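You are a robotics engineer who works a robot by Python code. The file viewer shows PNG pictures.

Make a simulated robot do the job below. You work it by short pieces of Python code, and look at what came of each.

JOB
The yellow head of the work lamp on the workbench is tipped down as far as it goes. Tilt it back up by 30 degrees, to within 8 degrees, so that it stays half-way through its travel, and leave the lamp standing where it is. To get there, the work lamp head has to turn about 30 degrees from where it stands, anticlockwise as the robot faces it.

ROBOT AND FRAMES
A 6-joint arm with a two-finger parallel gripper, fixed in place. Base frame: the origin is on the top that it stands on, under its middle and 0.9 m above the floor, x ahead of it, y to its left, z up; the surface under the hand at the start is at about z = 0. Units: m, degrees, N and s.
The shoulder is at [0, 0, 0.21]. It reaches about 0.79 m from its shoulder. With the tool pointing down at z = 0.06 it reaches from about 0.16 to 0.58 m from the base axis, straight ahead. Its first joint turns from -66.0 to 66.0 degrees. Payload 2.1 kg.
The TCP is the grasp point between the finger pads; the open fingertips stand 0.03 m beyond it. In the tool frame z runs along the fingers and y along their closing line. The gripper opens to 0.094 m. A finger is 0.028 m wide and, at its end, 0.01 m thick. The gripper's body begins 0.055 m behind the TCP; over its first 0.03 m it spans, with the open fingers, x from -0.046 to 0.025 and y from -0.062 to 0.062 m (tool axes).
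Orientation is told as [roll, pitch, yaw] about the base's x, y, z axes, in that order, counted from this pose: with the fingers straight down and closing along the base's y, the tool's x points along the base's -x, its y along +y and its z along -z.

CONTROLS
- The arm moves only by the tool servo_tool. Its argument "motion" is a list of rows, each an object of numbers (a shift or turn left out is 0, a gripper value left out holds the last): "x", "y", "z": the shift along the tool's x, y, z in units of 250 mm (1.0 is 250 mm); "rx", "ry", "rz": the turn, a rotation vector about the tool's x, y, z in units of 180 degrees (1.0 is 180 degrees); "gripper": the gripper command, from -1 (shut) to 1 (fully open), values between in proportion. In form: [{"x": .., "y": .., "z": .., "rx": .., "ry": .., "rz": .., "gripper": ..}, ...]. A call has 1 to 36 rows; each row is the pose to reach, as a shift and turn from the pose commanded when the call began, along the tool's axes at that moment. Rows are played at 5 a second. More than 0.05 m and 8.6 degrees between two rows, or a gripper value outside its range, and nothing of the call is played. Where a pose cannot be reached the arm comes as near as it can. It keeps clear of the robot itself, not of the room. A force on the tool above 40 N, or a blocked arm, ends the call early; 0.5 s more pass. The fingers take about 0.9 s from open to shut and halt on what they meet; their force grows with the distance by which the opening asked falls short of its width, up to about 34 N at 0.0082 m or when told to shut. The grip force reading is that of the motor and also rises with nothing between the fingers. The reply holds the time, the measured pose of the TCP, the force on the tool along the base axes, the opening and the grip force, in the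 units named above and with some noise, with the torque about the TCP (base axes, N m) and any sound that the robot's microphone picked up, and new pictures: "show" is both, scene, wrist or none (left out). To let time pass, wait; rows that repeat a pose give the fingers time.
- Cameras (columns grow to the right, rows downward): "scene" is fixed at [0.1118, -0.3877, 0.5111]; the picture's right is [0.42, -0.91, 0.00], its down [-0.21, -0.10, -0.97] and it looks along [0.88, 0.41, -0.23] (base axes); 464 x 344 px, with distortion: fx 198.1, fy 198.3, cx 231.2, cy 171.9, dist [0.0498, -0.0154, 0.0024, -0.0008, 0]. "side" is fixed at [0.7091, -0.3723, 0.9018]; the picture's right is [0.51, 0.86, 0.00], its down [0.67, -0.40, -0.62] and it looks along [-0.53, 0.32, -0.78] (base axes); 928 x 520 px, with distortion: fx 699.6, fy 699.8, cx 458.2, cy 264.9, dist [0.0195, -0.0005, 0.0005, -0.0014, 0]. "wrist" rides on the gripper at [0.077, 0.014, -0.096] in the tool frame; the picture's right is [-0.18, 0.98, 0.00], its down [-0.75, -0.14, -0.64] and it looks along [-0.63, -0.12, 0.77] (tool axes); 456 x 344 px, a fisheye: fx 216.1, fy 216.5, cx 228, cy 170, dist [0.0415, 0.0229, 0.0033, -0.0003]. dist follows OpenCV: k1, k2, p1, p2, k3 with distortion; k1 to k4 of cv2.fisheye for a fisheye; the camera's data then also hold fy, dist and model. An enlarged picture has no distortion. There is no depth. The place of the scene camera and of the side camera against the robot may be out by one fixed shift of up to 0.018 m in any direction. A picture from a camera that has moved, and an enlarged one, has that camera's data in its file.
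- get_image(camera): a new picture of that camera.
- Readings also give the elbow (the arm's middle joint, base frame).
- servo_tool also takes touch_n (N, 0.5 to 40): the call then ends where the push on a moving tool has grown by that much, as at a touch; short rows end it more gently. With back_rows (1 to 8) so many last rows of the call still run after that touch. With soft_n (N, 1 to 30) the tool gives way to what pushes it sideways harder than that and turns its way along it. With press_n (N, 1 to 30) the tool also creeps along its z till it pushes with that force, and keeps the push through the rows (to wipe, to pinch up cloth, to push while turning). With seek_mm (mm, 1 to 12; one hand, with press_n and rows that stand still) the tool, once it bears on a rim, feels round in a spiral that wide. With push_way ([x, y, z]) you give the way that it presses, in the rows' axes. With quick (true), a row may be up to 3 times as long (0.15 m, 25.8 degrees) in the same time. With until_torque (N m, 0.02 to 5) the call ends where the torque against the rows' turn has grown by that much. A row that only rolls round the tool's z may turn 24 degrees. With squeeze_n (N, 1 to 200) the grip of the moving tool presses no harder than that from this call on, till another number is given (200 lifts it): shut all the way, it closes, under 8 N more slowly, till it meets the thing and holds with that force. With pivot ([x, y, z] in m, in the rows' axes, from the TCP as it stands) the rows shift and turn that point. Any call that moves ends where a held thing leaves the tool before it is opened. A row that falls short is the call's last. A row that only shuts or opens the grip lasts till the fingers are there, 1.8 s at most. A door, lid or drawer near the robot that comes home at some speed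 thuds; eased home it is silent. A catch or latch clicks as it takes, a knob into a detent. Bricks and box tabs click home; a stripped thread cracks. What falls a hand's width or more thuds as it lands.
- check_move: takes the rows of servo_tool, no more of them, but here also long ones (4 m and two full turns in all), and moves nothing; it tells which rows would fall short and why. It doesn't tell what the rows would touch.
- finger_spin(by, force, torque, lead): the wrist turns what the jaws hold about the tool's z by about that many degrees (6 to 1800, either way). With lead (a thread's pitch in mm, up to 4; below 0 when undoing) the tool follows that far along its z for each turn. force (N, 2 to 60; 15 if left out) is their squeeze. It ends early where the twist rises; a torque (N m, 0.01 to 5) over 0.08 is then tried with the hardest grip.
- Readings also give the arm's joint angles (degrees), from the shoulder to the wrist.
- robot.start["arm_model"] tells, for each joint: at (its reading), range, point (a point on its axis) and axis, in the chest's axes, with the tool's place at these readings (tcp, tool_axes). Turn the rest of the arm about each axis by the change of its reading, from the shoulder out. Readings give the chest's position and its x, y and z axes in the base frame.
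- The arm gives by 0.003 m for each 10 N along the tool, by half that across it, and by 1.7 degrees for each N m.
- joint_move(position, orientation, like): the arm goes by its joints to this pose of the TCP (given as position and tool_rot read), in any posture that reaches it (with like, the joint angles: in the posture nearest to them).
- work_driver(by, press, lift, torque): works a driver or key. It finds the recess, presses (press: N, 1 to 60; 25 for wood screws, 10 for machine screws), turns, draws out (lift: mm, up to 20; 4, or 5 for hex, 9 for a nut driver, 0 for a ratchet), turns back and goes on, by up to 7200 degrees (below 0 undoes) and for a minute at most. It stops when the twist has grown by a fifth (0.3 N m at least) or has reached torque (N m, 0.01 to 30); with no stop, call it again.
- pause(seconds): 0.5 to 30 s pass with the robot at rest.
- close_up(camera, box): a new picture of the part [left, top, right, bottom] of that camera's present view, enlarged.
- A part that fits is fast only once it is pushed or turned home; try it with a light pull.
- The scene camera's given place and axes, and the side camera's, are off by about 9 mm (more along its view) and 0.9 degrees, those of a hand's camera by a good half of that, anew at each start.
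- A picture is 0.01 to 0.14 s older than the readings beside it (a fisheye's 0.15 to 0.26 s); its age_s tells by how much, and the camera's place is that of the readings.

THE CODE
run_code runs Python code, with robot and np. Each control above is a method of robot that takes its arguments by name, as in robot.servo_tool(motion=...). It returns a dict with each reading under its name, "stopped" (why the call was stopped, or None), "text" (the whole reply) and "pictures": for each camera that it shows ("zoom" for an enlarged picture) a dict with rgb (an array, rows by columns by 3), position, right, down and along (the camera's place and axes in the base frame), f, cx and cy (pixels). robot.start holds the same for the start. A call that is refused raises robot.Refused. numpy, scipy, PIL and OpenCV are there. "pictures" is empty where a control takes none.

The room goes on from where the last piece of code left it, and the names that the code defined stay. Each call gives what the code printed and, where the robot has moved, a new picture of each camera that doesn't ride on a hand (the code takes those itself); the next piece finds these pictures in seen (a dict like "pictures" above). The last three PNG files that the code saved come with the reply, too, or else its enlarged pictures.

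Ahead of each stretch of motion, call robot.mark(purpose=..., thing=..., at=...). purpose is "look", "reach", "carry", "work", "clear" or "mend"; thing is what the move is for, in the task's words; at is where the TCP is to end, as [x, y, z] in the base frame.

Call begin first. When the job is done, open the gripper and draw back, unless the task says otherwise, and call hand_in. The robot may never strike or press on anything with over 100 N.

Request:
begin()

```text
The code runs in /workdir/runs/start0.
clock: 0.0
position: [0.3114, -0.2122, 0.4256]
tool_rot: [0.1, 0.0, 0.0]
wrist_force: [0.0, -0.1, -0.4]
wrist_torque: [-0.02, 0.02, 0.02]
width: 0.0939
grasp_force: 0.1
joint angles: [34.4, 26.9, 0.0, 40.7, 0.0, 90.0, -34.4]
elbow: [0.0951, -0.063, 0.4324]
chest position: [-0.0007, -0.0004, 0.2102]
chest axes: [[1.0, 0.0004, 0.0], [-0.0004, 1.0, 0.0], [0.0, 0.0, 1.0]]
at 0 s; pictures: scene, side
```

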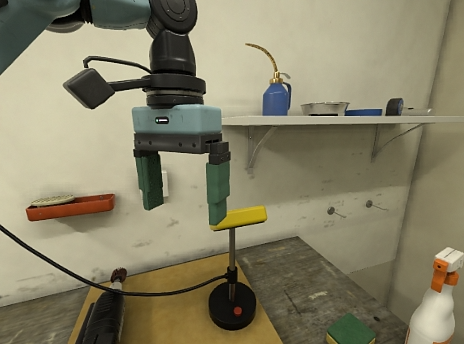

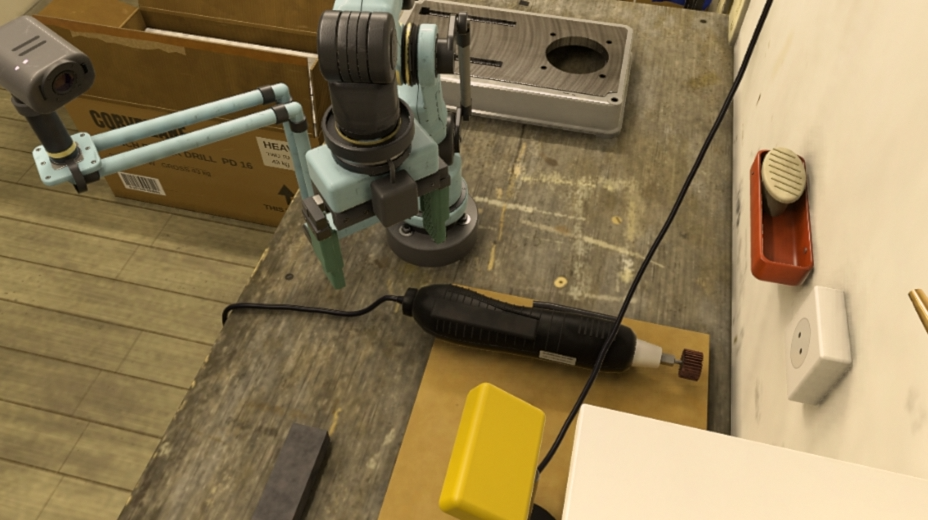

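```python
print(robot.start.keys())
print(robot.start['arm_model'])
for k,v in robot.start['pictures'].items():
    print(k,{a:b for a,b in v.items() if a!='rgb'})
from PIL import Image
z=robot.close_up(camera='scene',box=[180,180,310,340])
print({a:b for a,b in z['pictures']['zoom'].items() if a!='rgb'})
Image.fromarray(z['pictures']['zoom']['rgb']).save('a.png')
z2=robot.close_up(camera='side',box=[400,360,600,520])
Image.fromarray(z2['pictures']['zoom']['rgb']).save('b.png')
w=robot.get_image(camera='wrist')
print(w['text'])
print({a:b for a,b in w['pictures']['wrist'].items() if a!='rgb'})
Image.fromarray(w['pictures']['wrist']['rgb']).save('c.png')
```

```text
dict_keys(['stopped', 'text', 'clock', 'position', 'tool_rot', 'wrist_force', 'wrist_torque', 'width', 'grasp_force', 'joint angles', 'elbow', 'chest position', 'chest axes', 'pictures', 'arm_model'])
{'at': [34.43, 26.89, 0.0, 40.68, 0.0, 90.0, -34.45], 'range': [[-64.0, 64.0], [-52.0, 84.0], [0.0, 0.0], [28.0, 167.0], [-164.0, 164.0], [-115.0, 115.0], [-172.0, 172.0]], 'point': [[0.0, 0.0, -0.11], [0.0, 0.0, 0.0], [0.028, -0.0192, 0.0669], [0.0933, -0.0639, 0.223], [0.2277, -0.156, 0.4126], [0.3102, -0.2126, 0.4126], [0.3102, -0.2126, 0.3516]], 'axis': [[0.0, 0.0, -1.0], [0.0, 0.0, 0.0], [0.0, 0.0, 0.0], [0.0, 0.0, 0.0], [0.8249, -0.5653, 0.0], [0.5653, 0.8249, -0.0001], [0.0, -0.0001, -1.0]], 'slides': [False, False, False, False, False, False, False], 'tcp': [0.3102, -0.2126, 0.2166], 'tool_axes': [[-1.0, -0.0004, 0.0], [-0.0004, 1.0, -0.0001], [0.0, -0.0001, -1.0]]}
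scene {'position': array([ 0.1118, -0.3877,  0.5111]), 'right': array([ 0.4244, -0.9055,  0.    ]), 'down': array([-0.2114, -0.0991, -0.9724]), 'along': array([ 0.8804,  0.4127, -0.2335]), 'f': 198.1, 'cx': 231.2, 'cy': 171.9, 'fy': 198.3, 'dist': array([ 0.0498, -0.0154,  0.0024, -0.0008,  0.    ]), 'model': 'radial', 'age_s': 0.049}
wrist {'position': array([ 0.2341, -0.1985,  0.5227]), 'right': array([ 0.1845,  0.9828, -0.0011]), 'down': array([ 0.7539, -0.1408,  0.6417]), 'along': array([ 0.6305, -0.1192, -0.767 ]), 'f': 216.1, 'cx': 228.0, 'cy': 170.0, 'fy': 216.5, 'dist': array([ 0.0415,  0.0229,  0.0033, -0.0003]), 'model': 'fisheye', 'age_s': 0.211}
side {'position': array([ 0.7091, -0.3723,  0.9018]), 'right': array([0.5106, 0.8598, 0.    ]), 'down': array([ 0.6744, -0.4005, -0.6203]), 'along': array([-0.5334,  0.3167, -0.7843]), 'f': 699.6, 'cx': 458.2, 'cy': 264.9, 'fy': 699.8, 'dist': array([ 0.0195, -0.0005,  0.0005, -0.0014,  0.    ]), 'model': 'radial', 'age_s': 0.041}
{'position': array([ 0.1118, -0.3877,  0.5111]), 'right': array([ 0.4244, -0.9055,  0.    ]), 'down': array([-0.2114, -0.0991, -0.9724]), 'along': array([ 0.8804,  0.4127, -0.2335]), 'f': 445.7, 'cx': 201.2, 'cy': -18.1, 'age_s': 0.049}
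taken
{'position': array([ 0.2341, -0.1985,  0.5227]), 'right': array([ 0.1845,  0.9828, -0.0011]), 'down': array([ 0.7539, -0.1408,  0.6417]), 'along': array([ 0.6305, -0.1192, -0.767 ]), 'f': 216.1, 'cx': 228.0, 'cy': 170.0, 'fy': 216.5, 'dist': array([ 0.0415,  0.0229,  0.0033, -0.0003]), 'model': 'fisheye', 'age_s': 0.211}
at 0 s; pictures: a.png, b.png, c.png
```

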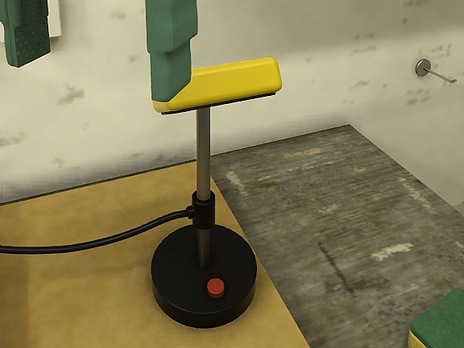

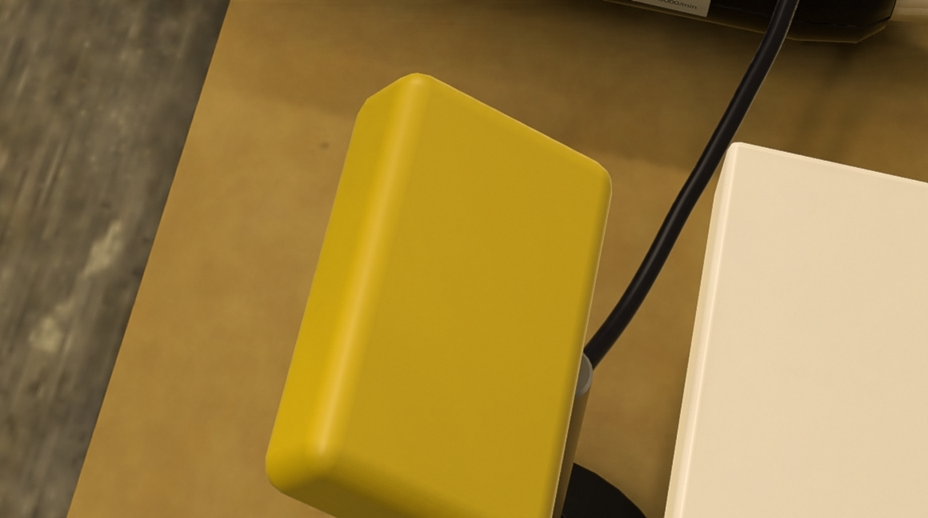

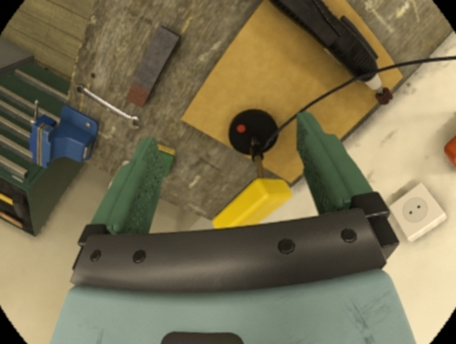

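```python
zs=robot.close_up(camera='scene',box=[200,190,280,250])['pictures']['zoom']
Image.fromarray(zs['rgb']).resize((928,696),Image.LANCZOS).save('a.png')
zw=robot.close_up(camera='wrist',box=[190,95,320,240])['pictures']['zoom']
print(zw['rgb'].shape,zs['rgb'].shape)
Image.fromarray(zw['rgb']).resize((zw['rgb'].shape[1]*2,zw['rgb'].shape[0]*2),Image.LANCZOS).save('b.png')
zd=robot.close_up(camera='side',box=[420,370,580,520])['pictures']['zoom']
Image.fromarray(zd['rgb']).save('c.png')
for z in (zs,zw,zd): print({a:b for a,b in z.items() if a!='rgb'})
```

```text
(456, 456, 3) (348, 464, 3)
{'position': array([ 0.1118, -0.3877,  0.5111]), 'right': array([ 0.4244, -0.9055,  0.    ]), 'down': array([-0.2114, -0.0991, -0.9724]), 'along': array([ 0.8804,  0.4127, -0.2335]), 'f': 1152.0, 'cx': 181.1, 'cy': -103.0, 'age_s': 0.049}
{'position': array([ 0.2341, -0.1985,  0.5227]), 'right': array([ 0.1845,  0.9828, -0.0011]), 'down': array([ 0.7539, -0.1408,  0.6417]), 'along': array([ 0.6305, -0.1192, -0.767 ]), 'f': 623.5, 'cx': 139.8, 'cy': 236.3, 'age_s': 0.211}
{'position': array([ 0.7091, -0.3723,  0.9018]), 'right': array([0.5106, 0.8598, 0.    ]), 'down': array([ 0.6744, -0.4005, -0.6203]), 'along': array([-0.5334,  0.3167, -0.7843]), 'f': 2428.7, 'cx': 318.8, 'cy': -364.4, 'age_s': 0.041}
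at 0 s; pictures: a.png, b.png, c.png
```

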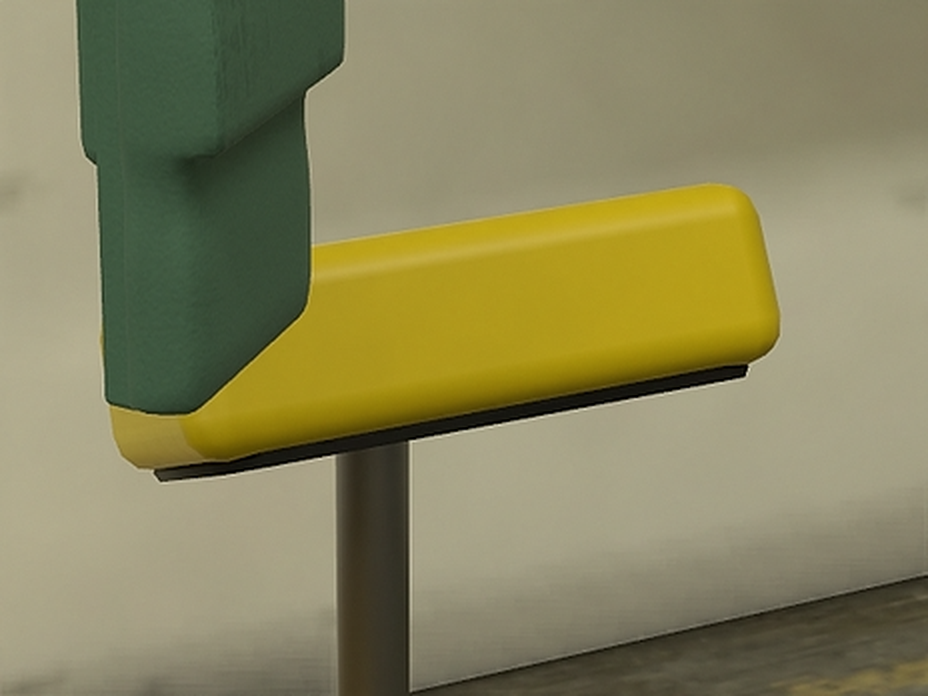

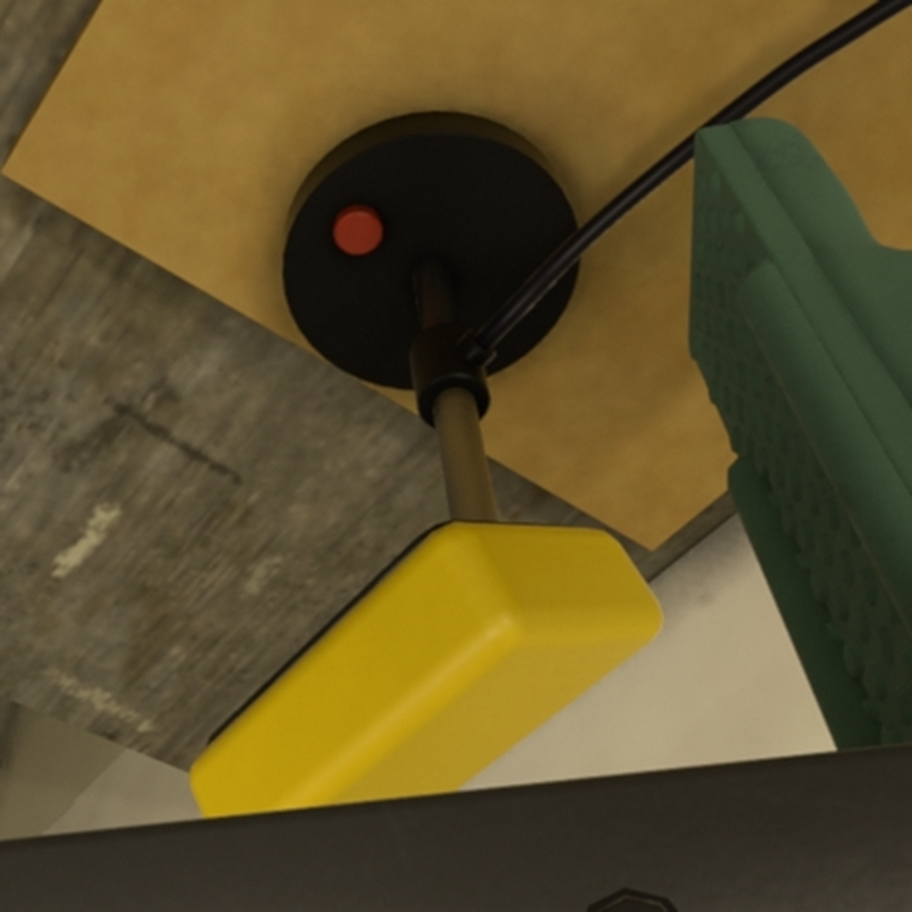

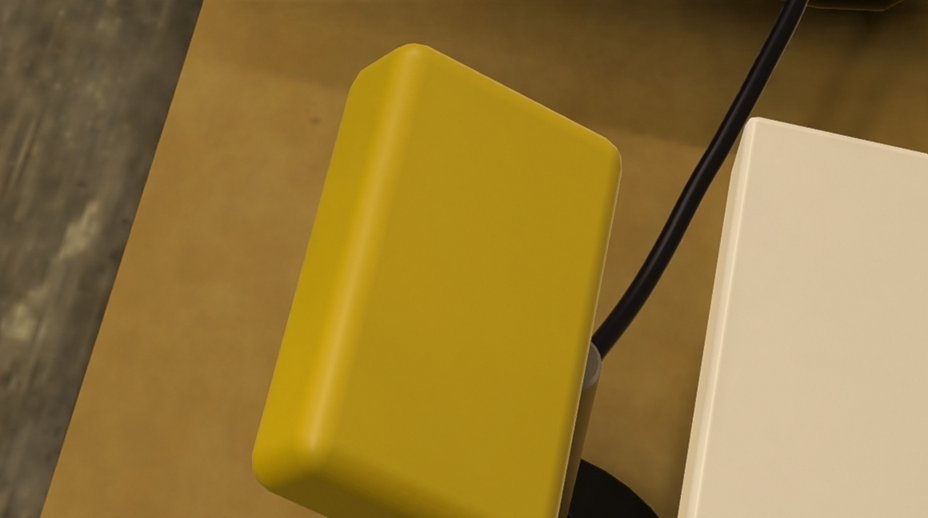

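```python
def ray(c,u,v):
    d=c['along']+c['right']*(u-c['cx'])/c['f']+c['down']*(v-c['cy'])/c.get('fy',c['f'])
    return np.array(c['position']),d/np.linalg.norm(d)
def tri(rs):
    A=np.zeros((3,3));b=np.zeros(3)
    for o,d in rs:
        M=np.eye(3)-np.outer(d,d);A+=M;b+=M@o
    p=np.linalg.solve(A,b)
    return p,[round(float(np.linalg.norm(np.cross(p-o,d))),4) for o,d in rs]
def proj(c,p):
    q=np.asarray(p)-c['position']
    z=q@c['along']
    return np.stack([c['cx']+c['f']*(q@c['right'])/z,c['cy']+c.get('fy',c['f'])*(q@c['down'])/z],-1)
def onz(r,z):
    o,d=r;return o+d*(z-o[2])/d[2]
np.set_printoptions(precision=4,suppress=True)
zs0=dict(position=zs['position'],right=zs['right'],down=zs['down'],along=zs['along'],f=445.7,cx=201.2,cy=-18.1)
print('button',tri([ray(zs0,216,286),ray(zw,358/2,232/2)]))
print('stem base',tri([ray(zs0,204,264),ray(zw,433/2,275/2)]))
print('collar top',tri([ray(zs0,203.5,196),ray(zw,454/2,402/2)]))
print('head front top right',tri([ray(zs,735/2,200/2),ray(zd,312,455)]))
print('head front bottom right',tri([ray(zs,770/2,345/2),ray(zd,258,470),ray(zw,198/2,775/2)]))
print('head front top left',tri([ray(zw,508/2,625/2),ray(zd,412,52)]))
print('head front bot left',tri([ray(zw,455/2,530/2),ray(zd,358,80),ray(zs,200/2,445/2)]))
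print('head back top left',tri([ray(zw,655/2,622/2),ray(zd,615,150)]))
```

```text
button (array([ 0.5128, -0.2169,  0.0279]), [0.0029, 0.0029])
stem base (array([ 0.5486, -0.1854,  0.0138]), [0.0019, 0.0019])
collar top (array([ 0.5433, -0.1866,  0.1213]), [0.0024, 0.0024])
head front top right (array([ 0.5313, -0.2708,  0.3252]), [0.0025, 0.0025])
head front bottom right (array([ 0.5217, -0.2795,  0.3015]), [0.0048, 0.0027, 0.003])
head front top left (array([ 0.4511, -0.188 ,  0.3244]), [0.0021, 0.0021])
head front bot left (array([ 0.4413, -0.1984,  0.3   ]), [0.0038, 0.002, 0.0024])
head back top left (array([ 0.491 , -0.147 ,  0.2936]), [0.0015, 0.0015])
at 0 s; pictures: none, as the robot has not moved
```

```python
import cv2
P=robot.start['pictures']
def rayd(c,u,v):
    K=np.array([[c['f'],0,c['cx']],[0,c.get('fy',c['f']),c['cy']],[0,0,1]])
    pt=np.array([[[u,v]]],float)
    if c.get('model')=='fisheye': x,y=cv2.fisheye.undistortPoints(pt,K,np.array(c['dist']))[0,0]
    elif 'dist' in c: x,y=cv2.undistortPoints(pt,K,np.array(c['dist']))[0,0]
    else: return ray(c,u,v)
    d=c['along']+c['right']*x+c['down']*y
    return np.array(c['position']),d/np.linalg.norm(d)
S,D,W=P['scene'],P['side'],w['pictures']['wrist']
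print('wall side',onz(rayd(D,730,30),0),onz(rayd(D,732,420),0))
print('wall scene',onz(rayd(S,298,236),0),onz(rayd(S,0,307),0))
# shelf
for z in (0.48,0.5,0.52,0.54):
    print(z,[onz(rayd(D,*p),z) for p in [(583,405),(563,519),(927,483)]])
print('oil can tip',tri([rayd(S,247,44),rayd(D,912,292)]))
for p in [(222,118),(300,117),(463,117)]:
    print(rayd(S,*p))
# cord
cs=[(226,277),(200,287),(170,293),(140,294),(110,290),(80,279),(50,262),(25,245),(0,227)]
cd=np.array([(540,470),(570,418),(600,362),(630,295),(660,238),(690,180),(720,118),(750,50),(770,0)],float)
from scipy.interpolate import interp1d
f=interp1d(np.arange(len(cd)),cd,axis=0)
for p in cs:
    best=min((tri([rayd(S,*p),rayd(D,*f(t))])[::-1]+(t,) for t in np.linspace(0,8,200)),key=lambda x:x[0][0])
    print(p,best)
Image.fromarray(S['rgb']).resize((1392,1032),Image.LANCZOS).save('a.png')
zz=robot.close_up(camera='side',box=[510,445,580,520])['pictures']['zoom']
Image.fromarray(zz['rgb']).save('b.png')
print({a:b for a,b in zz.items() if a!='rgb'})
Image.fromarray(W['rgb']).resize((1368,1032),Image.LANCZOS).save('c.png')
```

```text
wall side [-0.1684  0.8533  0.    ] [0.5279 0.1797 0.    ]
wall scene [ 1.0087 -0.3136  0.    ] [0.2716 0.4162 0.    ]
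0.48 [array([ 0.5663, -0.1912,  0.48  ]), array([ 0.6201, -0.2467,  0.48  ]), array([ 0.7153, -0.0417,  0.48  ])]
0.5 [array([ 0.5731, -0.1998,  0.5   ]), array([ 0.6243, -0.2527,  0.5   ]), array([ 0.715 , -0.0574,  0.5   ])]
0.52 [array([ 0.5798, -0.2084,  0.52  ]), array([ 0.6285, -0.2586,  0.52  ]), array([ 0.7147, -0.073 ,  0.52  ])]
0.54 [array([ 0.5866, -0.217 ,  0.54  ]), array([ 0.6327, -0.2646,  0.54  ]), array([ 0.7144, -0.0887,  0.54  ])]
oil can tip (array([ 0.6676, -0.1738,  0.715 ]), [0.0005, 0.0005])
(array([ 0.1118, -0.3877,  0.5111]), array([0.8852, 0.4642, 0.0293]))
(array([ 0.1118, -0.3877,  0.5111]), array([0.9927, 0.1168, 0.0313]))
(array([ 0.1118, -0.3877,  0.5111]), array([ 0.9244, -0.381 ,  0.0192]))
(226, 277) ([0.0278, 0.0278], array([ 0.4977, -0.1644,  0.1399]), np.float64(0.0))
(200, 287) ([0.0018, 0.0018], array([ 0.4788, -0.1236,  0.0954]), np.float64(0.0))
(170, 293) ([0.0004, 0.0004], array([ 0.4431, -0.0565,  0.0809]), np.float64(0.8442211055276382))
(140, 294) ([0.0001, 0.0001], array([0.4074, 0.0102, 0.0835]), np.float64(1.6884422110552764))
(110, 290) ([0.0004, 0.0004], array([0.3724, 0.0719, 0.1029]), np.float64(2.4522613065326633))
(80, 279) ([0.0001, 0.0001], array([0.3413, 0.1283, 0.1401]), np.float64(3.2160804020100504))
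(50, 262) ([0.0005, 0.0005], array([0.3149, 0.1855, 0.1889]), np.float64(4.14070351758794))
(25, 245) ([0.0, 0.0], array([0.2951, 0.2289, 0.2345]), np.float64(4.9045226130653266))
(0, 227) ([0.0007, 0.0007], array([0.2761, 0.2681, 0.281 ]), np.float64(5.628140703517588))
{'position': array([ 0.7091, -0.3723,  0.9018]), 'right': array([0.5106, 0.8598, 0.    ]), 'down': array([ 0.6744, -0.4005, -0.6203]), 'along': array([-0.5334,  0.3167, -0.7843]), 'f': 4865.4, 'cx': -139.5, 'cy': -1250.0, 'age_s': 0.041}
at 0 s; pictures: a.png, b.png, c.png
```

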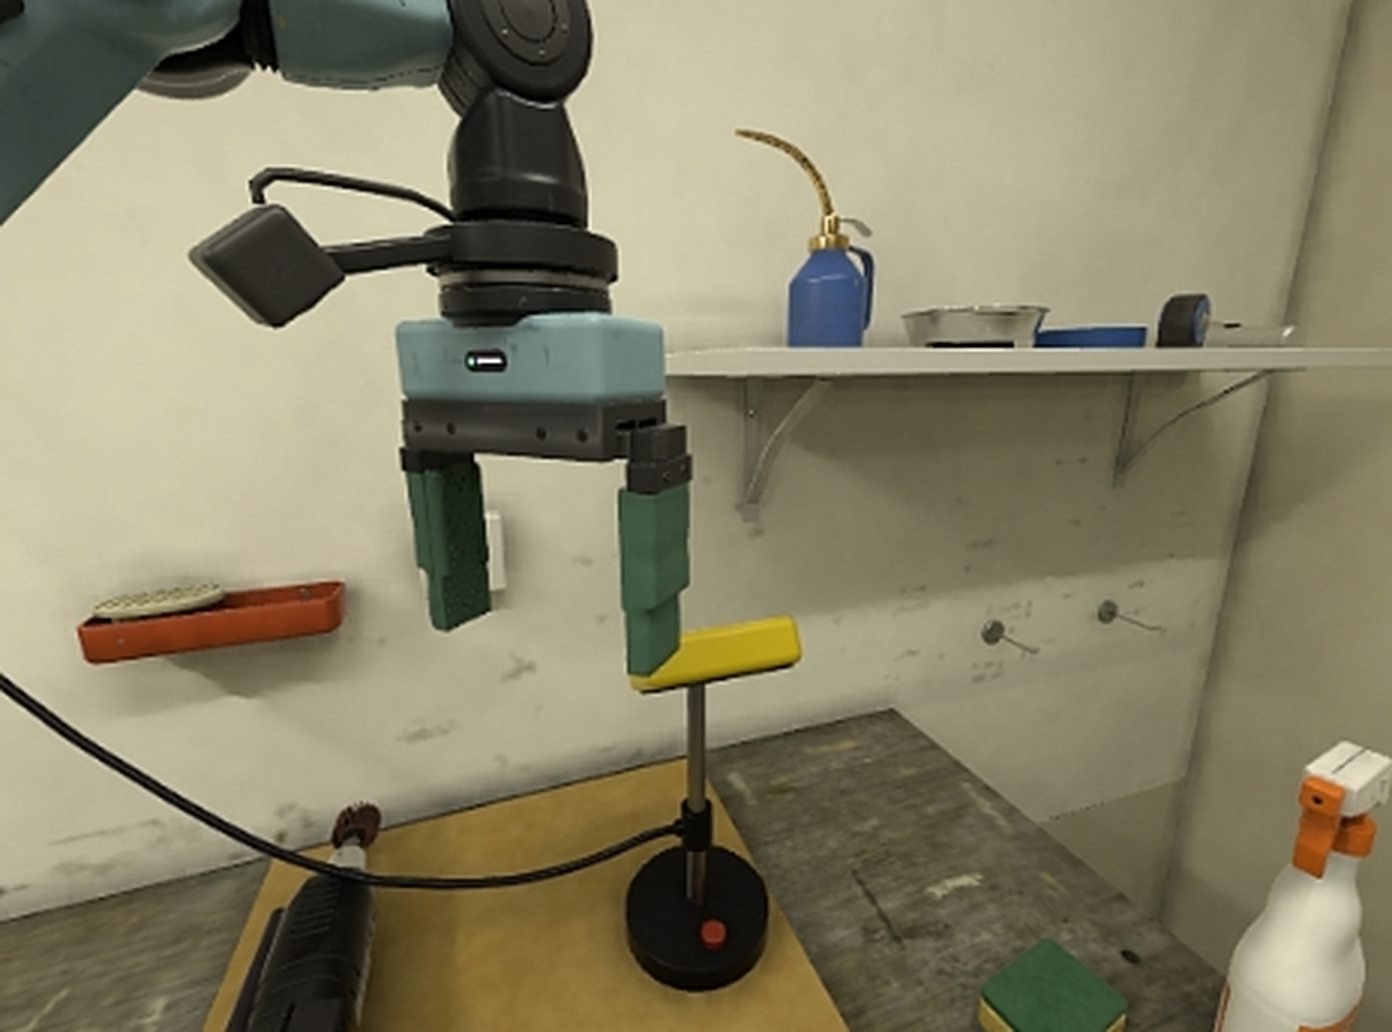

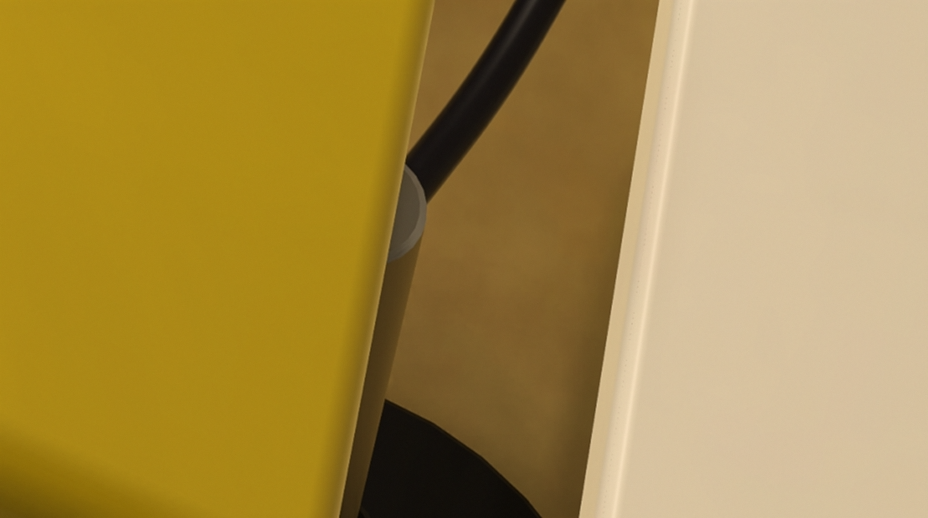

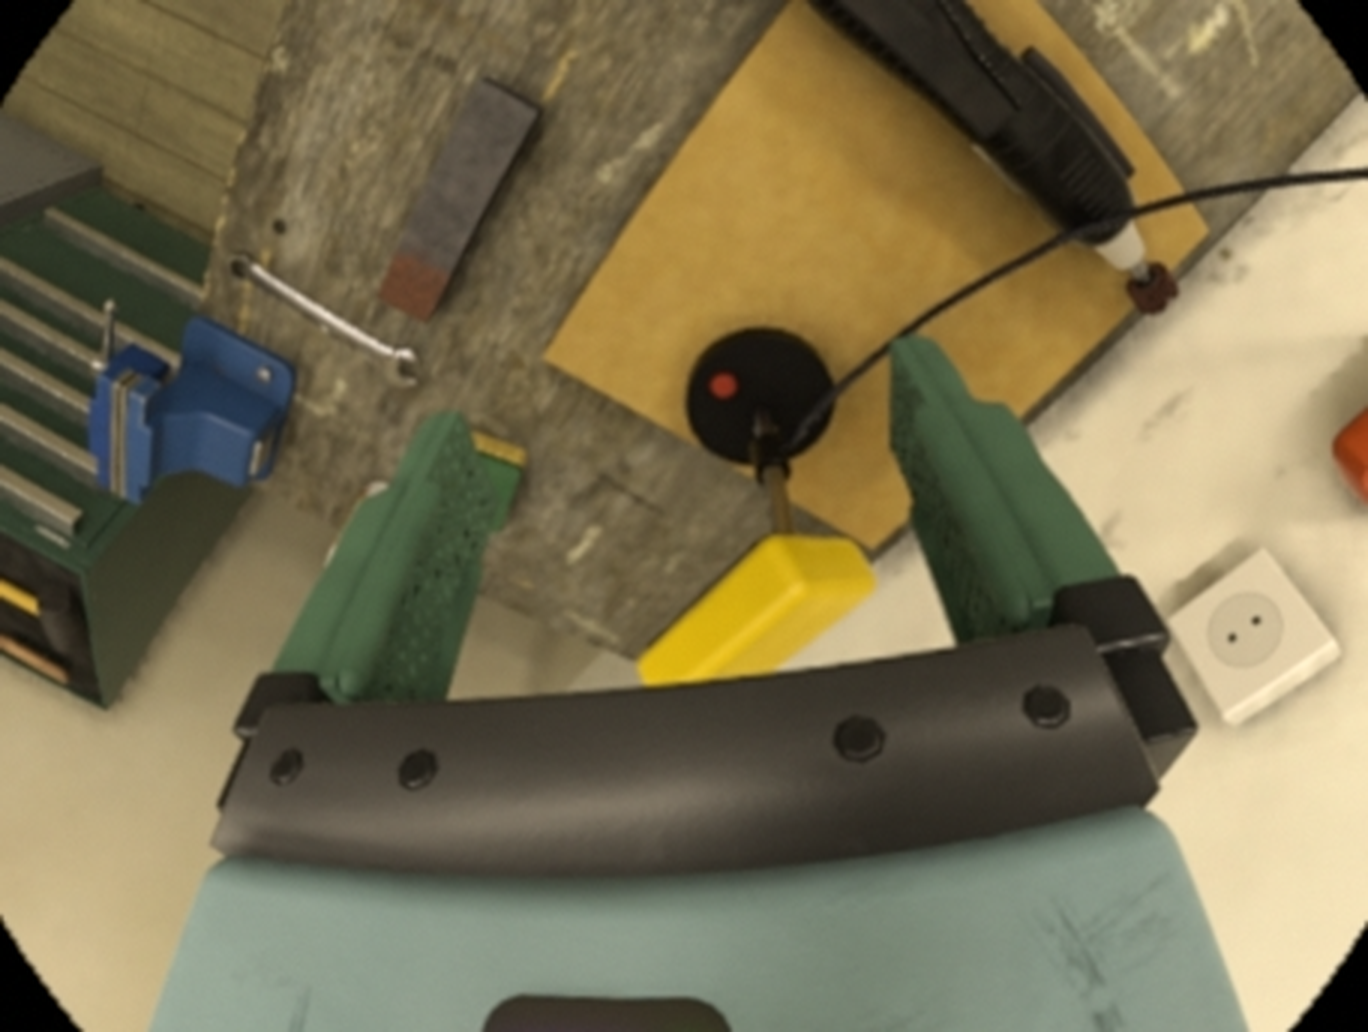

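```python
from scipy.spatial.transform import Rotation as Rot
from scipy.optimize import least_squares
from scipy.ndimage import map_coordinates, gaussian_filter
def ymask(rgb):
    h=cv2.cvtColor(cv2.GaussianBlur(rgb,(3,3),0),cv2.COLOR_RGB2HSV_FULL).astype(float)
    return h
for nm,c,pts in [('zs',zs,[(250,160),(250,115),(75,220),(400,100)]),('zw',zw,[(180,340),(280,290),(250,350),(300,230),(330,340)]),('zd',zd,[(480,250),(310,300),(360,260),(360,490),(220,250),(550,60),(660,150)])]:
    h=ymask(c['rgb']);print(nm,[(h[v,u],c['rgb'][v,u]) for u,v in pts])
```

```text
zs [(array([ 36., 216., 176.]), array([176, 154,  28], dtype=uint8)), (array([ 36., 220., 190.]), array([190, 164,  25], dtype=uint8)), (array([ 35., 160., 151.]), array([151, 133,  55], dtype=uint8)), (array([ 37.,  51., 161.]), array([162, 157, 129], dtype=uint8))]
zw [(array([ 35., 238., 180.]), array([181, 148,  13], dtype=uint8)), (array([ 33., 231., 158.]), array([158, 127,  16], dtype=uint8)), (array([ 33., 203., 176.]), array([177, 146,  37], dtype=uint8)), (array([ 27., 172., 129.]), array([129,  99,  42], dtype=uint8)), (array([ 30.,  68., 175.]), array([175, 161, 128], dtype=uint8))]
zd [(array([ 33., 223., 175.]), array([174, 139,  21], dtype=uint8)), (array([ 34., 235., 182.]), array([183, 146,  15], dtype=uint8)), (array([ 32., 194., 202.]), array([201, 163,  47], dtype=uint8)), (array([ 32., 235., 116.]), array([117,  91,  10], dtype=uint8)), (array([ 26., 164., 152.]), array([152, 114,  54], dtype=uint8)), (array([ 27., 172., 107.]), array([108,  81,  36], dtype=uint8)), (array([ 27., 173., 134.]), array([133,  99,  43], dtype=uint8))]
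at 0 s; pictures: none, as the robot has not moved
```

```python
def outline(c,seed,n=150,hmin=30,smin=125):
    rgb=c['rgb'];h=ymask(rgb)
    m=((h[...,0]>=hmin)&(h[...,0]<45)&(h[...,1]>smin)&(h[...,2]>55)).astype(np.uint8)
    m=cv2.morphologyEx(m,cv2.MORPH_OPEN,np.ones((3,3),np.uint8))
    m=cv2.morphologyEx(m,cv2.MORPH_CLOSE,np.ones((3,3),np.uint8))
    k,l=cv2.connectedComponents(m);m=(l==l[int(seed[1]),int(seed[0])]).astype(np.uint8)
    big=cv2.resize(cv2.GaussianBlur(m*255,(3,3),0),None,fx=4,fy=4,interpolation=cv2.INTER_LINEAR)>127
    ct=max(cv2.findContours(big.astype(np.uint8),cv2.RETR_EXTERNAL,cv2.CHAIN_APPROX_NONE)[0],key=len)[:,0,:]
    ct=(ct+0.5)/4-0.5
    g=((h[...,0]>60)&(h[...,0]<130)&(h[...,1]>50)&(h[...,2]>30)).astype(np.uint8)
    g=cv2.dilate(cv2.morphologyEx(g,cv2.MORPH_OPEN,np.ones((3,3),np.uint8)),np.ones((13,13),np.uint8))
    H,Wd=m.shape
    ok=(ct[:,0]>3)&(ct[:,1]>3)&(ct[:,0]<Wd-4)&(ct[:,1]<H-4)
    ct=ct[ok];ct=ct[g[ct[:,1].astype(int),ct[:,0].astype(int)]==0]
    return ct[::max(1,len(ct)//n)]
os_=outline(zs,(250,160));ow=outline(zw,(180,340));od=outline(zd,(480,250))
ow=ow[ow[:,1]<(420-ow[:,0]*0.107)-4]
def show(c,pts_list,name,s=2):
    im=cv2.resize(c['rgb'],None,fx=s,fy=s,interpolation=cv2.INTER_CUBIC)
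    for pts,col in pts_list:
        for p in np.atleast_2d(pts): cv2.circle(im,(int(round((p[0]+.5)*s-.5)),int(round((p[1]+.5)*s-.5))),2,col,-1)
    Image.fromarray(im).save(name)
show(zs,[(os_,(255,0,0))],'a.png');show(zw,[(ow,(255,0,0))],'b.png');show(zd,[(od,(255,0,0))],'c.png',1)
```

```text
at 0 s; pictures: a.png, b.png, c.png
```

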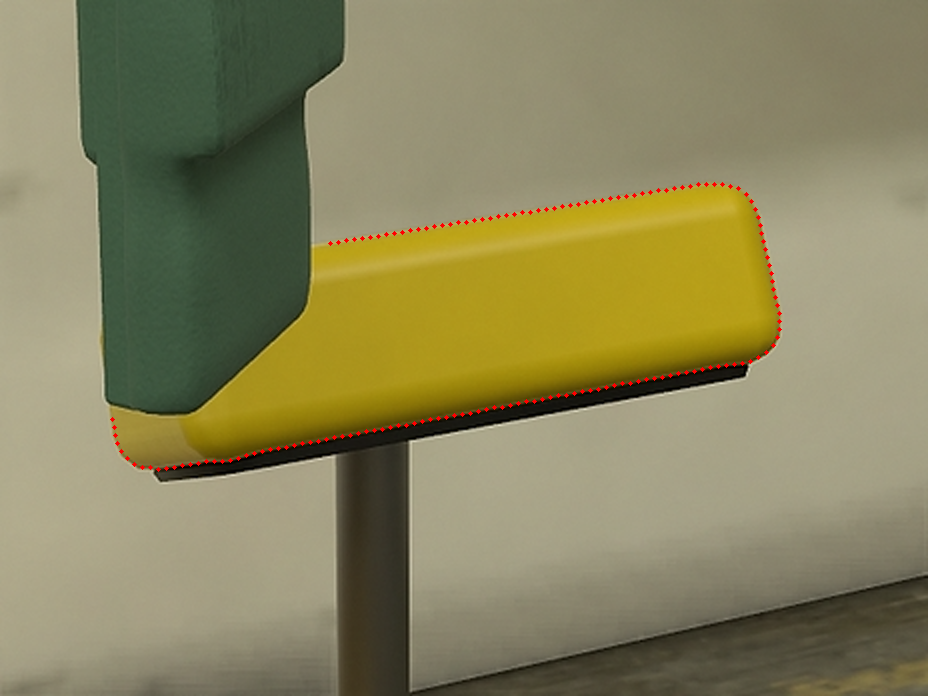

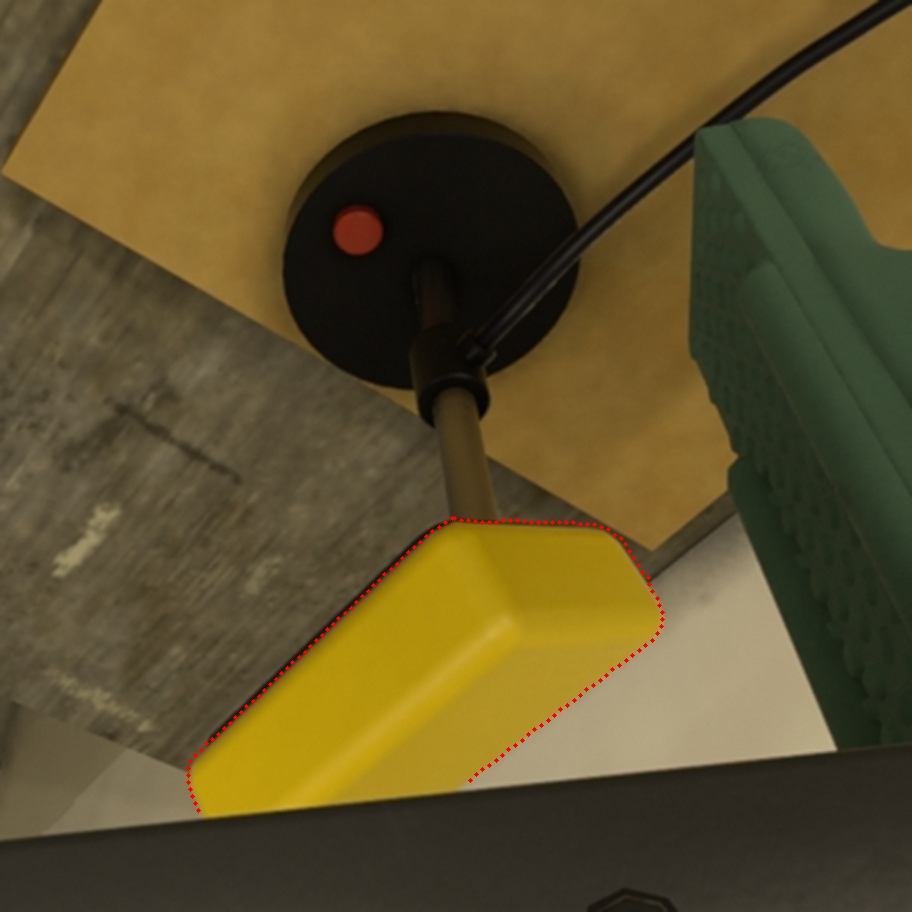

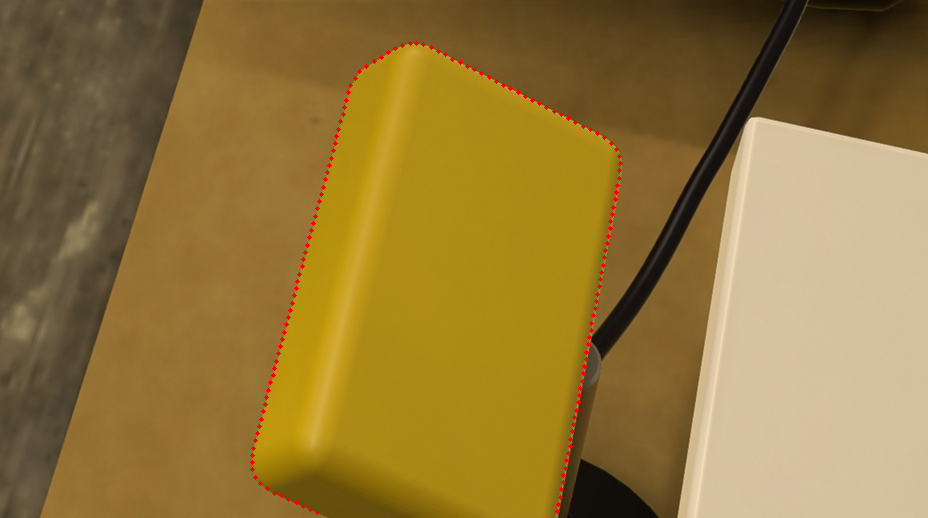

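```python
zb=robot.close_up(camera='scene',box=[190,260,280,335])['pictures']['zoom']
show(zb,[],'a.png')
zf=robot.close_up(camera='scene',box=[125,140,240,230])['pictures']['zoom']
zg=robot.close_up(camera='side',box=[290,170,470,300])['pictures']['zoom']
R0=np.diag([-1.,1,-1])
def Rtool(rot): return Rot.from_euler('xyz',rot,degrees=True).as_matrix()@R0
p0=np.array(robot.start['position']);Rs=Rtool(robot.start['tool_rot'])
tips=np.array([p0+Rs@np.array([x,y,0.03]) for x in(-0.014,0,0.014) for y in (-0.057,-0.047,0.047,0.057)])
show(zf,[(proj(zf,tips),(255,0,0))],'b.png');show(zg,[(proj(zg,tips),(255,0,0))],'c.png',1)
```

```text
at 0 s; pictures: a.png, b.png, c.png
```

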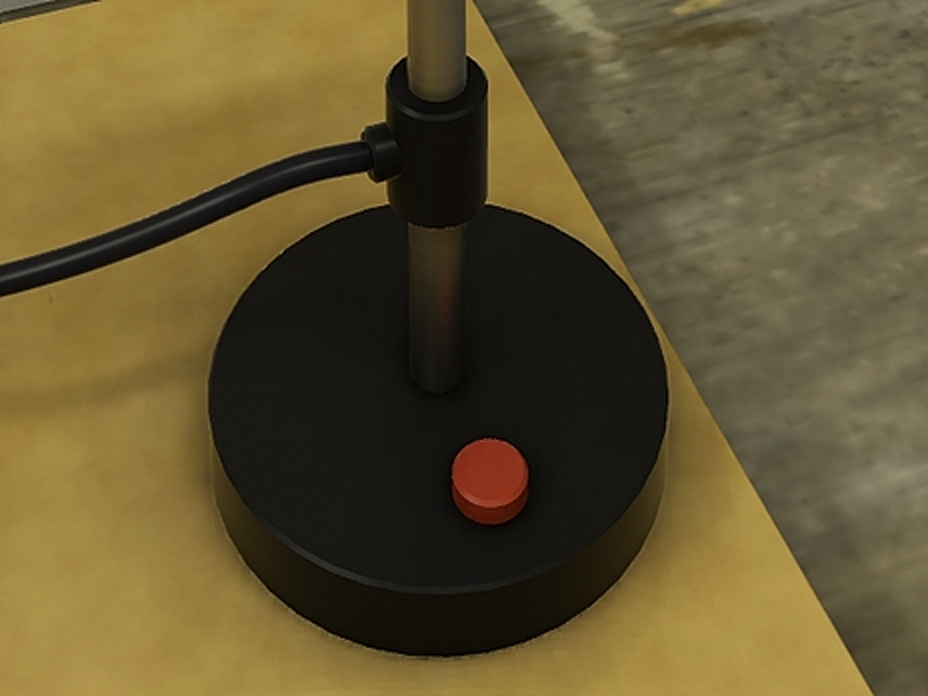

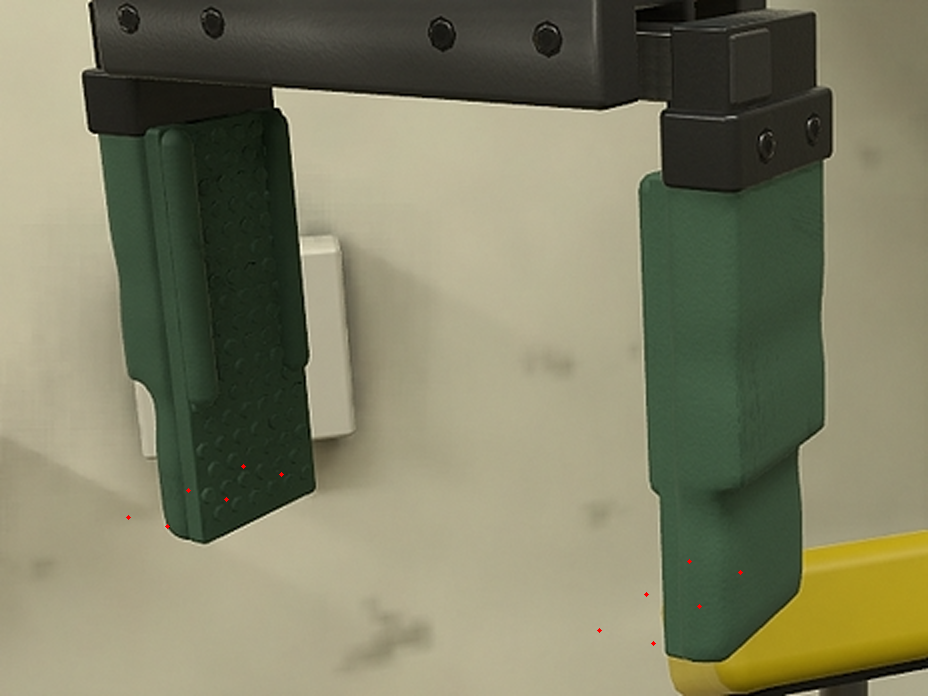

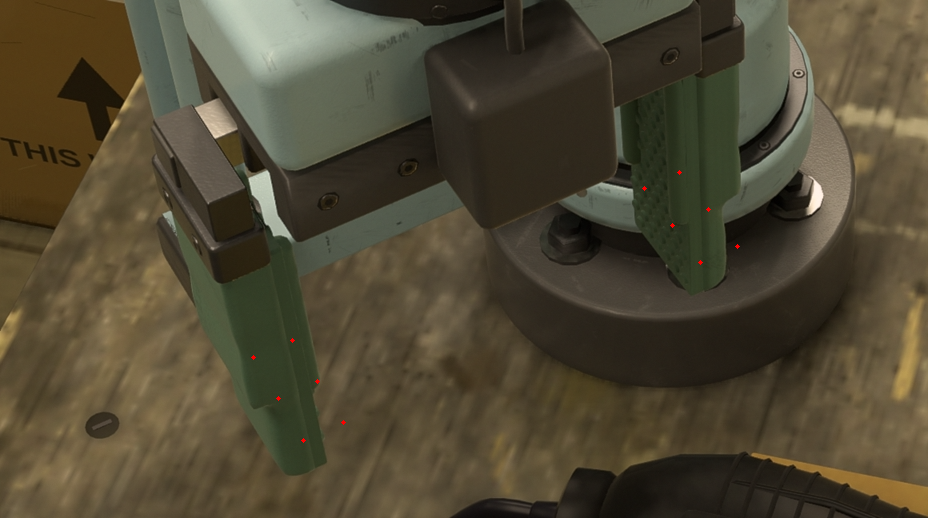

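```python
def cam_adj(c,e,wrist=False):
    c=dict(c);A=np.stack([c['right'],c['down'],c['along']],1)
    c['position']=c['position']+A@e[:3]
    A=A@Rot.from_rotvec(e[3:]).as_matrix()
    c['right'],c['down'],c['along']=A.T
    return c
def rays(c,pts):
    pts=np.atleast_2d(np.array(pts,float))
    if 'dist' in c: return np.array([rayd(c,*p)[1] for p in pts])
    d=c['along']+np.outer((pts[:,0]-c['cx'])/c['f'],c['right'])+np.outer((pts[:,1]-c['cy'])/c['f'],c['down'])
    return d/np.linalg.norm(d,axis=1,keepdims=True)
def frame(yaw,tilt):
    a=np.array([np.cos(yaw),np.sin(yaw),0]);fw=np.array([np.sin(yaw),-np.cos(yaw),0]);Z=np.array([0,0,1.])
    up=np.cos(tilt)*Z+np.sin(tilt)*fw; bk=np.sin(tilt)*Z-np.cos(tilt)*fw
    return a,up,bk,fw
sg=np.array([[i,j,k] for i in(-1,1) for j in(-1,1) for k in(-1,1)])
def sil_res(c,pts,C,ax,half,r):
    V=C+(sg*(half-r))@np.array(ax)
    uv=proj(c,V);idx=cv2.convexHull(uv.astype(np.float32),returnPoints=False)[:,0]
    d=rays(c,pts);o=c['position'];best=np.full(len(d),9.)
    for i,j in zip(idx,np.roll(idx,1)):
        a=V[i]-o;e=V[j]-V[i]
        ap=a-d*(d@a)[:,None];ep=e-d*(d@e)[:,None]
        t=np.clip(-(ap*ep).sum(1)/(ep*ep).sum(1),0,1)
        best=np.minimum(best,np.linalg.norm(ap+ep*t[:,None],axis=1))
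    ins=np.array([cv2.pointPolygonTest(uv[idx].astype(np.float32),(float(p[0]),float(p[1])),False)>0 for p in pts])
    return np.where(ins,-best,best)-r
def h2(p,s=2): return (np.array(p,float)+.5)/s-.5
def ptres(c,px,p):
    d=rays(c,px)[0];q=p-c['position'];return q-d*(d@q)
tipobs=[('s',zf,h2((205,543)),(.014,.047,.03)),('s',zf,h2((315,490)),(-.014,.047,.03)),('s',zf,h2((667,655)),(.014,-.047,.03)),
 ('d',zg,(692,294),(-.014,.047,.03)),('d',zg,(326,462),(-.014,-.047,.03)),
 ('w',zw,h2((696,130)),(.014,.047,.03)),('w',zw,h2((690,355)),(-.014,.047,.03)),('w',W,h2((462,415),3),(.014,-.047,.03))]
feats=[([('s',zb,h2((490,470))),('w',zw,h2((358,232)))],.0007),
 ([('w',W,h2((1208,232),3)),('d',D,(709,334))],.002),
 ([('w',W,h2((485,80),3)),('d',D,(293,423))],.003),
 ([('w',W,h2((1152,288),3)),('d',D,(691,364)),('s',S,h2((357,824),3))],.002)]
stemobs=[('s',zs,h2([(336,470),(409,460),(338,680),(410,680)])),('s',zb,h2([(407,20),(466,20),(409,260),(464,260)])),('w',zw,h2([(437,430),(481,425),(449,510),(496,510)])),('d',zz,[(416,260),(388,390)])]
baseobs=[('s',zb,h2([(209,390),(238,300),(300,238),(370,208),(510,209),(590,250),(645,315),(668,390),(300,555),(420,592),(560,562)])),('w',zw,h2([(283,270),(305,338),(380,386),(530,354),(578,275),(440,135),(340,165),(530,168)]))]
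headobs=[('s',zs,os_[os_[:,0]>125]),('s',zs,os_[os_[:,0]<75]),('w',zw,ow),('d',zd,od)]
topobs=[(406,165),(420,184),(427,212),(419,240),(403,256),(389,262)]
def resid(x):
    E={'s':x[0:6],'d':x[6:12],'w':x[12:18]}
    sx,sy,yaw,tilt,cf,cz,ha,hu,hb,r,rs,zb_,rb,zt=x[18:32]
    a,up,bk,fw=frame(yaw,tilt);C=np.array([sx,sy,cz])+fw*cf
    out=[x[0:3]/.009,x[3:6]/.01,x[6:9]/.009,x[9:12]/.01,x[12:15]/.003,x[15:18]/.006]
    for k,c,px,t in tipobs: out.append(ptres(cam_adj(c,E[k]),px,p0+Rs@np.array(t))/.0012)
    for obs,s in feats:
        cs_=[(cam_adj(c,E[k]),px) for k,c,px in obs]
        p,_=tri([(c['position'],rays(c,px)[0]) for c,px in cs_])
        for c,px in cs_: out.append(ptres(c,px,p)/s)
    for k,c,px in stemobs:
        c=cam_adj(c,E[k]);d=rays(c,px)[:,:2];d/=np.linalg.norm(d,axis=1,keepdims=True);q=np.array([sx,sy])-c['position'][:2]
        out.append((np.abs(d[:,0]*q[1]-d[:,1]*q[0])-rs)/.0006)
    for k,c,px in baseobs:
        c=cam_adj(c,E[k]);p=np.array([onz((c['position'],d),zb_) for d in rays(c,px)])
        out.append((np.hypot(p[:,0]-sx,p[:,1]-sy)-rb)/.001)
    c=cam_adj(zb,E['s']);p=np.array([onz((c['position'],d),0.003) for d in rays(c,h2([(430,656),(300,617),(580,612)]))])
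    out.append((np.hypot(p[:,0]-sx,p[:,1]-sy)-rb)/.004)
    c=cam_adj(zz,E['d']);p=np.array([onz((c['position'],d),zt) for d in rays(c,topobs)])
    out.append((np.hypot(p[:,0]-sx,p[:,1]-sy)-rs)/.001)
    for k,c,px in headobs: out.append(sil_res(cam_adj(c,E[k]),px,C,(a,up,bk),np.array([ha,hu,hb]),r)/.0012)
    return np.concatenate(out)
x0=np.r_[np.zeros(18),.542,-.187,np.radians(-46),np.radians(60),.045,.297,.063,.038,.018,.006,.008,.02,.065,.27]
sol=least_squares(resid,x0,loss='soft_l1',x_scale=.01)
def rep(sol):
    x=sol.x;sd=np.sqrt(np.diag(np.linalg.inv(sol.jac.T@sol.jac)))
    print(sol.cost,len(sol.fun));print(x[:18].reshape(3,6))
    for n,v,s in zip('sx sy yaw tilt cf cz ha hu hb r rs zb rb zt'.split(),x[18:],sd[18:]):
        k=57.3 if n in('yaw','tilt') else 1;print(n,round(v*k,4),round(s*k,4))
    print('midplane meets stem z',x[23]-x[22]/np.tan(x[21]),'dist',x[22]/np.sin(x[21]))
rep(sol)
```

```text
23.612031375786554 531
[[-0.0097 -0.006   0.0065 -0.0186 -0.001   0.0045]
 [-0.0003 -0.0065 -0.0024  0.0013  0.0046  0.0123]
 [ 0.0018 -0.001   0.0038  0.0102  0.     -0.0033]]
sx 0.5253 0.0022
sy -0.1841 0.0013
yaw -45.4362 0.3433
tilt 59.3461 0.3827
cf 0.0353 0.0005
cz 0.2958 0.0015
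ha 0.0606 0.0006
hu 0.0379 0.0005
hb 0.0178 0.0002
r 0.0084 0.0008
rs 0.008 0.0002
zb 0.0329 0.0043
rb 0.0654 0.0007
zt 0.2772 0.0024
midplane meets stem z 0.2748729804366534 dist 0.04101070481548591
at 0 s; pictures: none, as the robot has not moved
```

```python
x=sol.x
Hh=np.array([x[18],x[19],0.276]);yaw=x[20];tilt=np.radians(59.7)
a,up,bk,fw=frame(yaw,tilt)
def Rg(yaw,t):
    a,up,bk,fw=frame(yaw,t);return np.stack([np.cross(bk,-up),bk,-up],1)
def row(pc,Rc,p,R,g=None):
    d=Rc.T@(p-pc)/.25;r=Rot.from_matrix(Rc.T@R).as_rotvec()/np.pi
    o=dict(zip(['x','y','z','rx','ry','rz'],map(float,np.r_[d,r])))
    if g is not None:o['gripper']=float(g)
    return o
pre=Hh+up*.145
t1=np.radians(30);up1=frame(yaw,t1)[1]
rows=[row(p0,Rs,pre,Rg(yaw,tilt)),row(p0,Rs,Hh+up*.057,Rg(yaw,tilt)),row(p0,Rs,Hh+up1*.057,Rg(yaw,t1)),row(p0,Rs,Hh+up1*.14,Rg(yaw,t1)),row(p0,Rs,Hh+up1*.17-a*.08,Rg(yaw,t1))]
print(pre,robot.check_move(motion=rows)['text'])
```

```text
[ 0.4361 -0.272   0.3492] would fall short: row 4, 5 (row 4: the arm is stretched; short by 0.082 m and 1.0 degrees; no clear posture reaches the last pose from here; it does with the tool turned by [11.0, -11.0, 0.0] degrees about the base axes)
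at 0 s; pictures: scene, side
```

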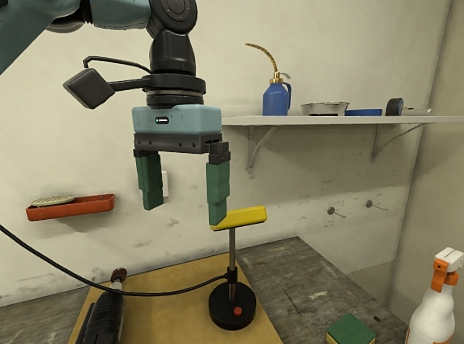

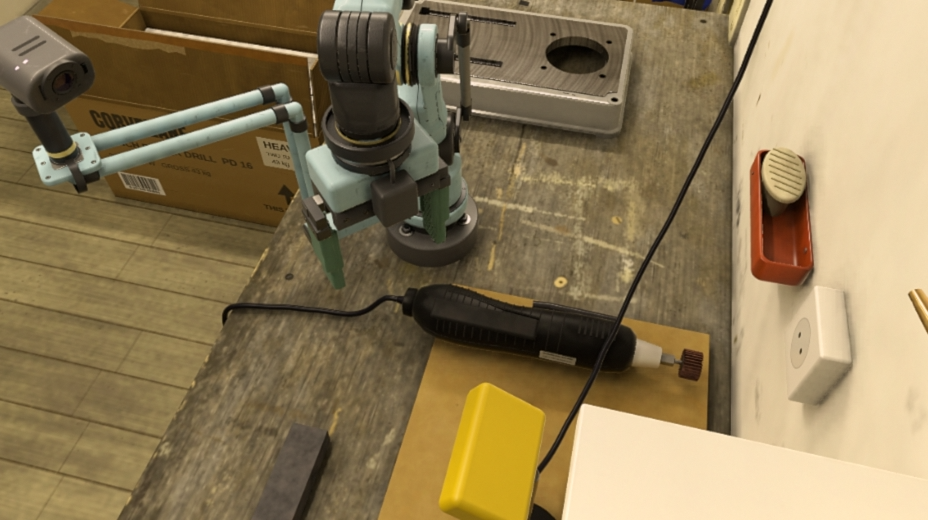

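```python
def Rg(yaw,t,phi):
    a,up,bk,fw=frame(yaw,t);z=-up*np.cos(phi)+a*np.sin(phi);return np.stack([np.cross(bk,z),bk,z],1)
for ph in (45,60):
    phi=np.radians(ph)
    Ra=Rg(yaw,tilt,phi);Rb=Rg(yaw,np.radians(27),phi)
    ga=Hh+up*.055-a*.03;gb=Hh+frame(yaw,np.radians(27))[1]*.055-a*.03
    ps=[(ga-Ra[:,2]*.10,Ra),(ga,Ra),(gb,Rb),(gb-Rb[:,2]*.08,Rb),(gb-Rb[:,2]*.15,Rb)]
    print(ph,robot.check_move(motion=[row(p0,Rs,*q) for q in ps])['text'])
    for p,R in ps:
        wc=p-R[:,2]*.196;print(p,wc,np.linalg.norm(wc-[0,0,.21]).round(3))
    print(np.degrees(Rot.from_matrix(Rs.T@Ra).magnitude()))
```

```text
45 every row is in reach
[ 0.3773 -0.1885  0.3394] [ 0.1948 -0.1738  0.4093] 0.328
[ 0.4704 -0.1961  0.3037] [ 0.2879 -0.1813  0.3737] 0.378
[ 0.4864 -0.1803  0.325 ] [ 0.3444 -0.1257  0.4485] 0.437
[ 0.4285 -0.158   0.3754] [ 0.2864 -0.1034  0.4989] 0.42
[ 0.3777 -0.1385  0.4195] [ 0.2356 -0.0839  0.543 ] 0.416
96.50441880342352
60 every row is in reach
[ 0.3789 -0.1647  0.329 ] [ 0.1995 -0.1031  0.3784] 0.281
[ 0.4704 -0.1961  0.3037] [ 0.291  -0.1345  0.3532] 0.351
[ 0.4864 -0.1803  0.325 ] [ 0.3356 -0.0906  0.4123] 0.402
[ 0.4249 -0.1437  0.3606] [ 0.2741 -0.0539  0.448 ] 0.367
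[ 0.371  -0.1116  0.3918] [ 0.2202 -0.0219  0.4791] 0.348
106.69504457640848
at 0 s; pictures: scene, side
```

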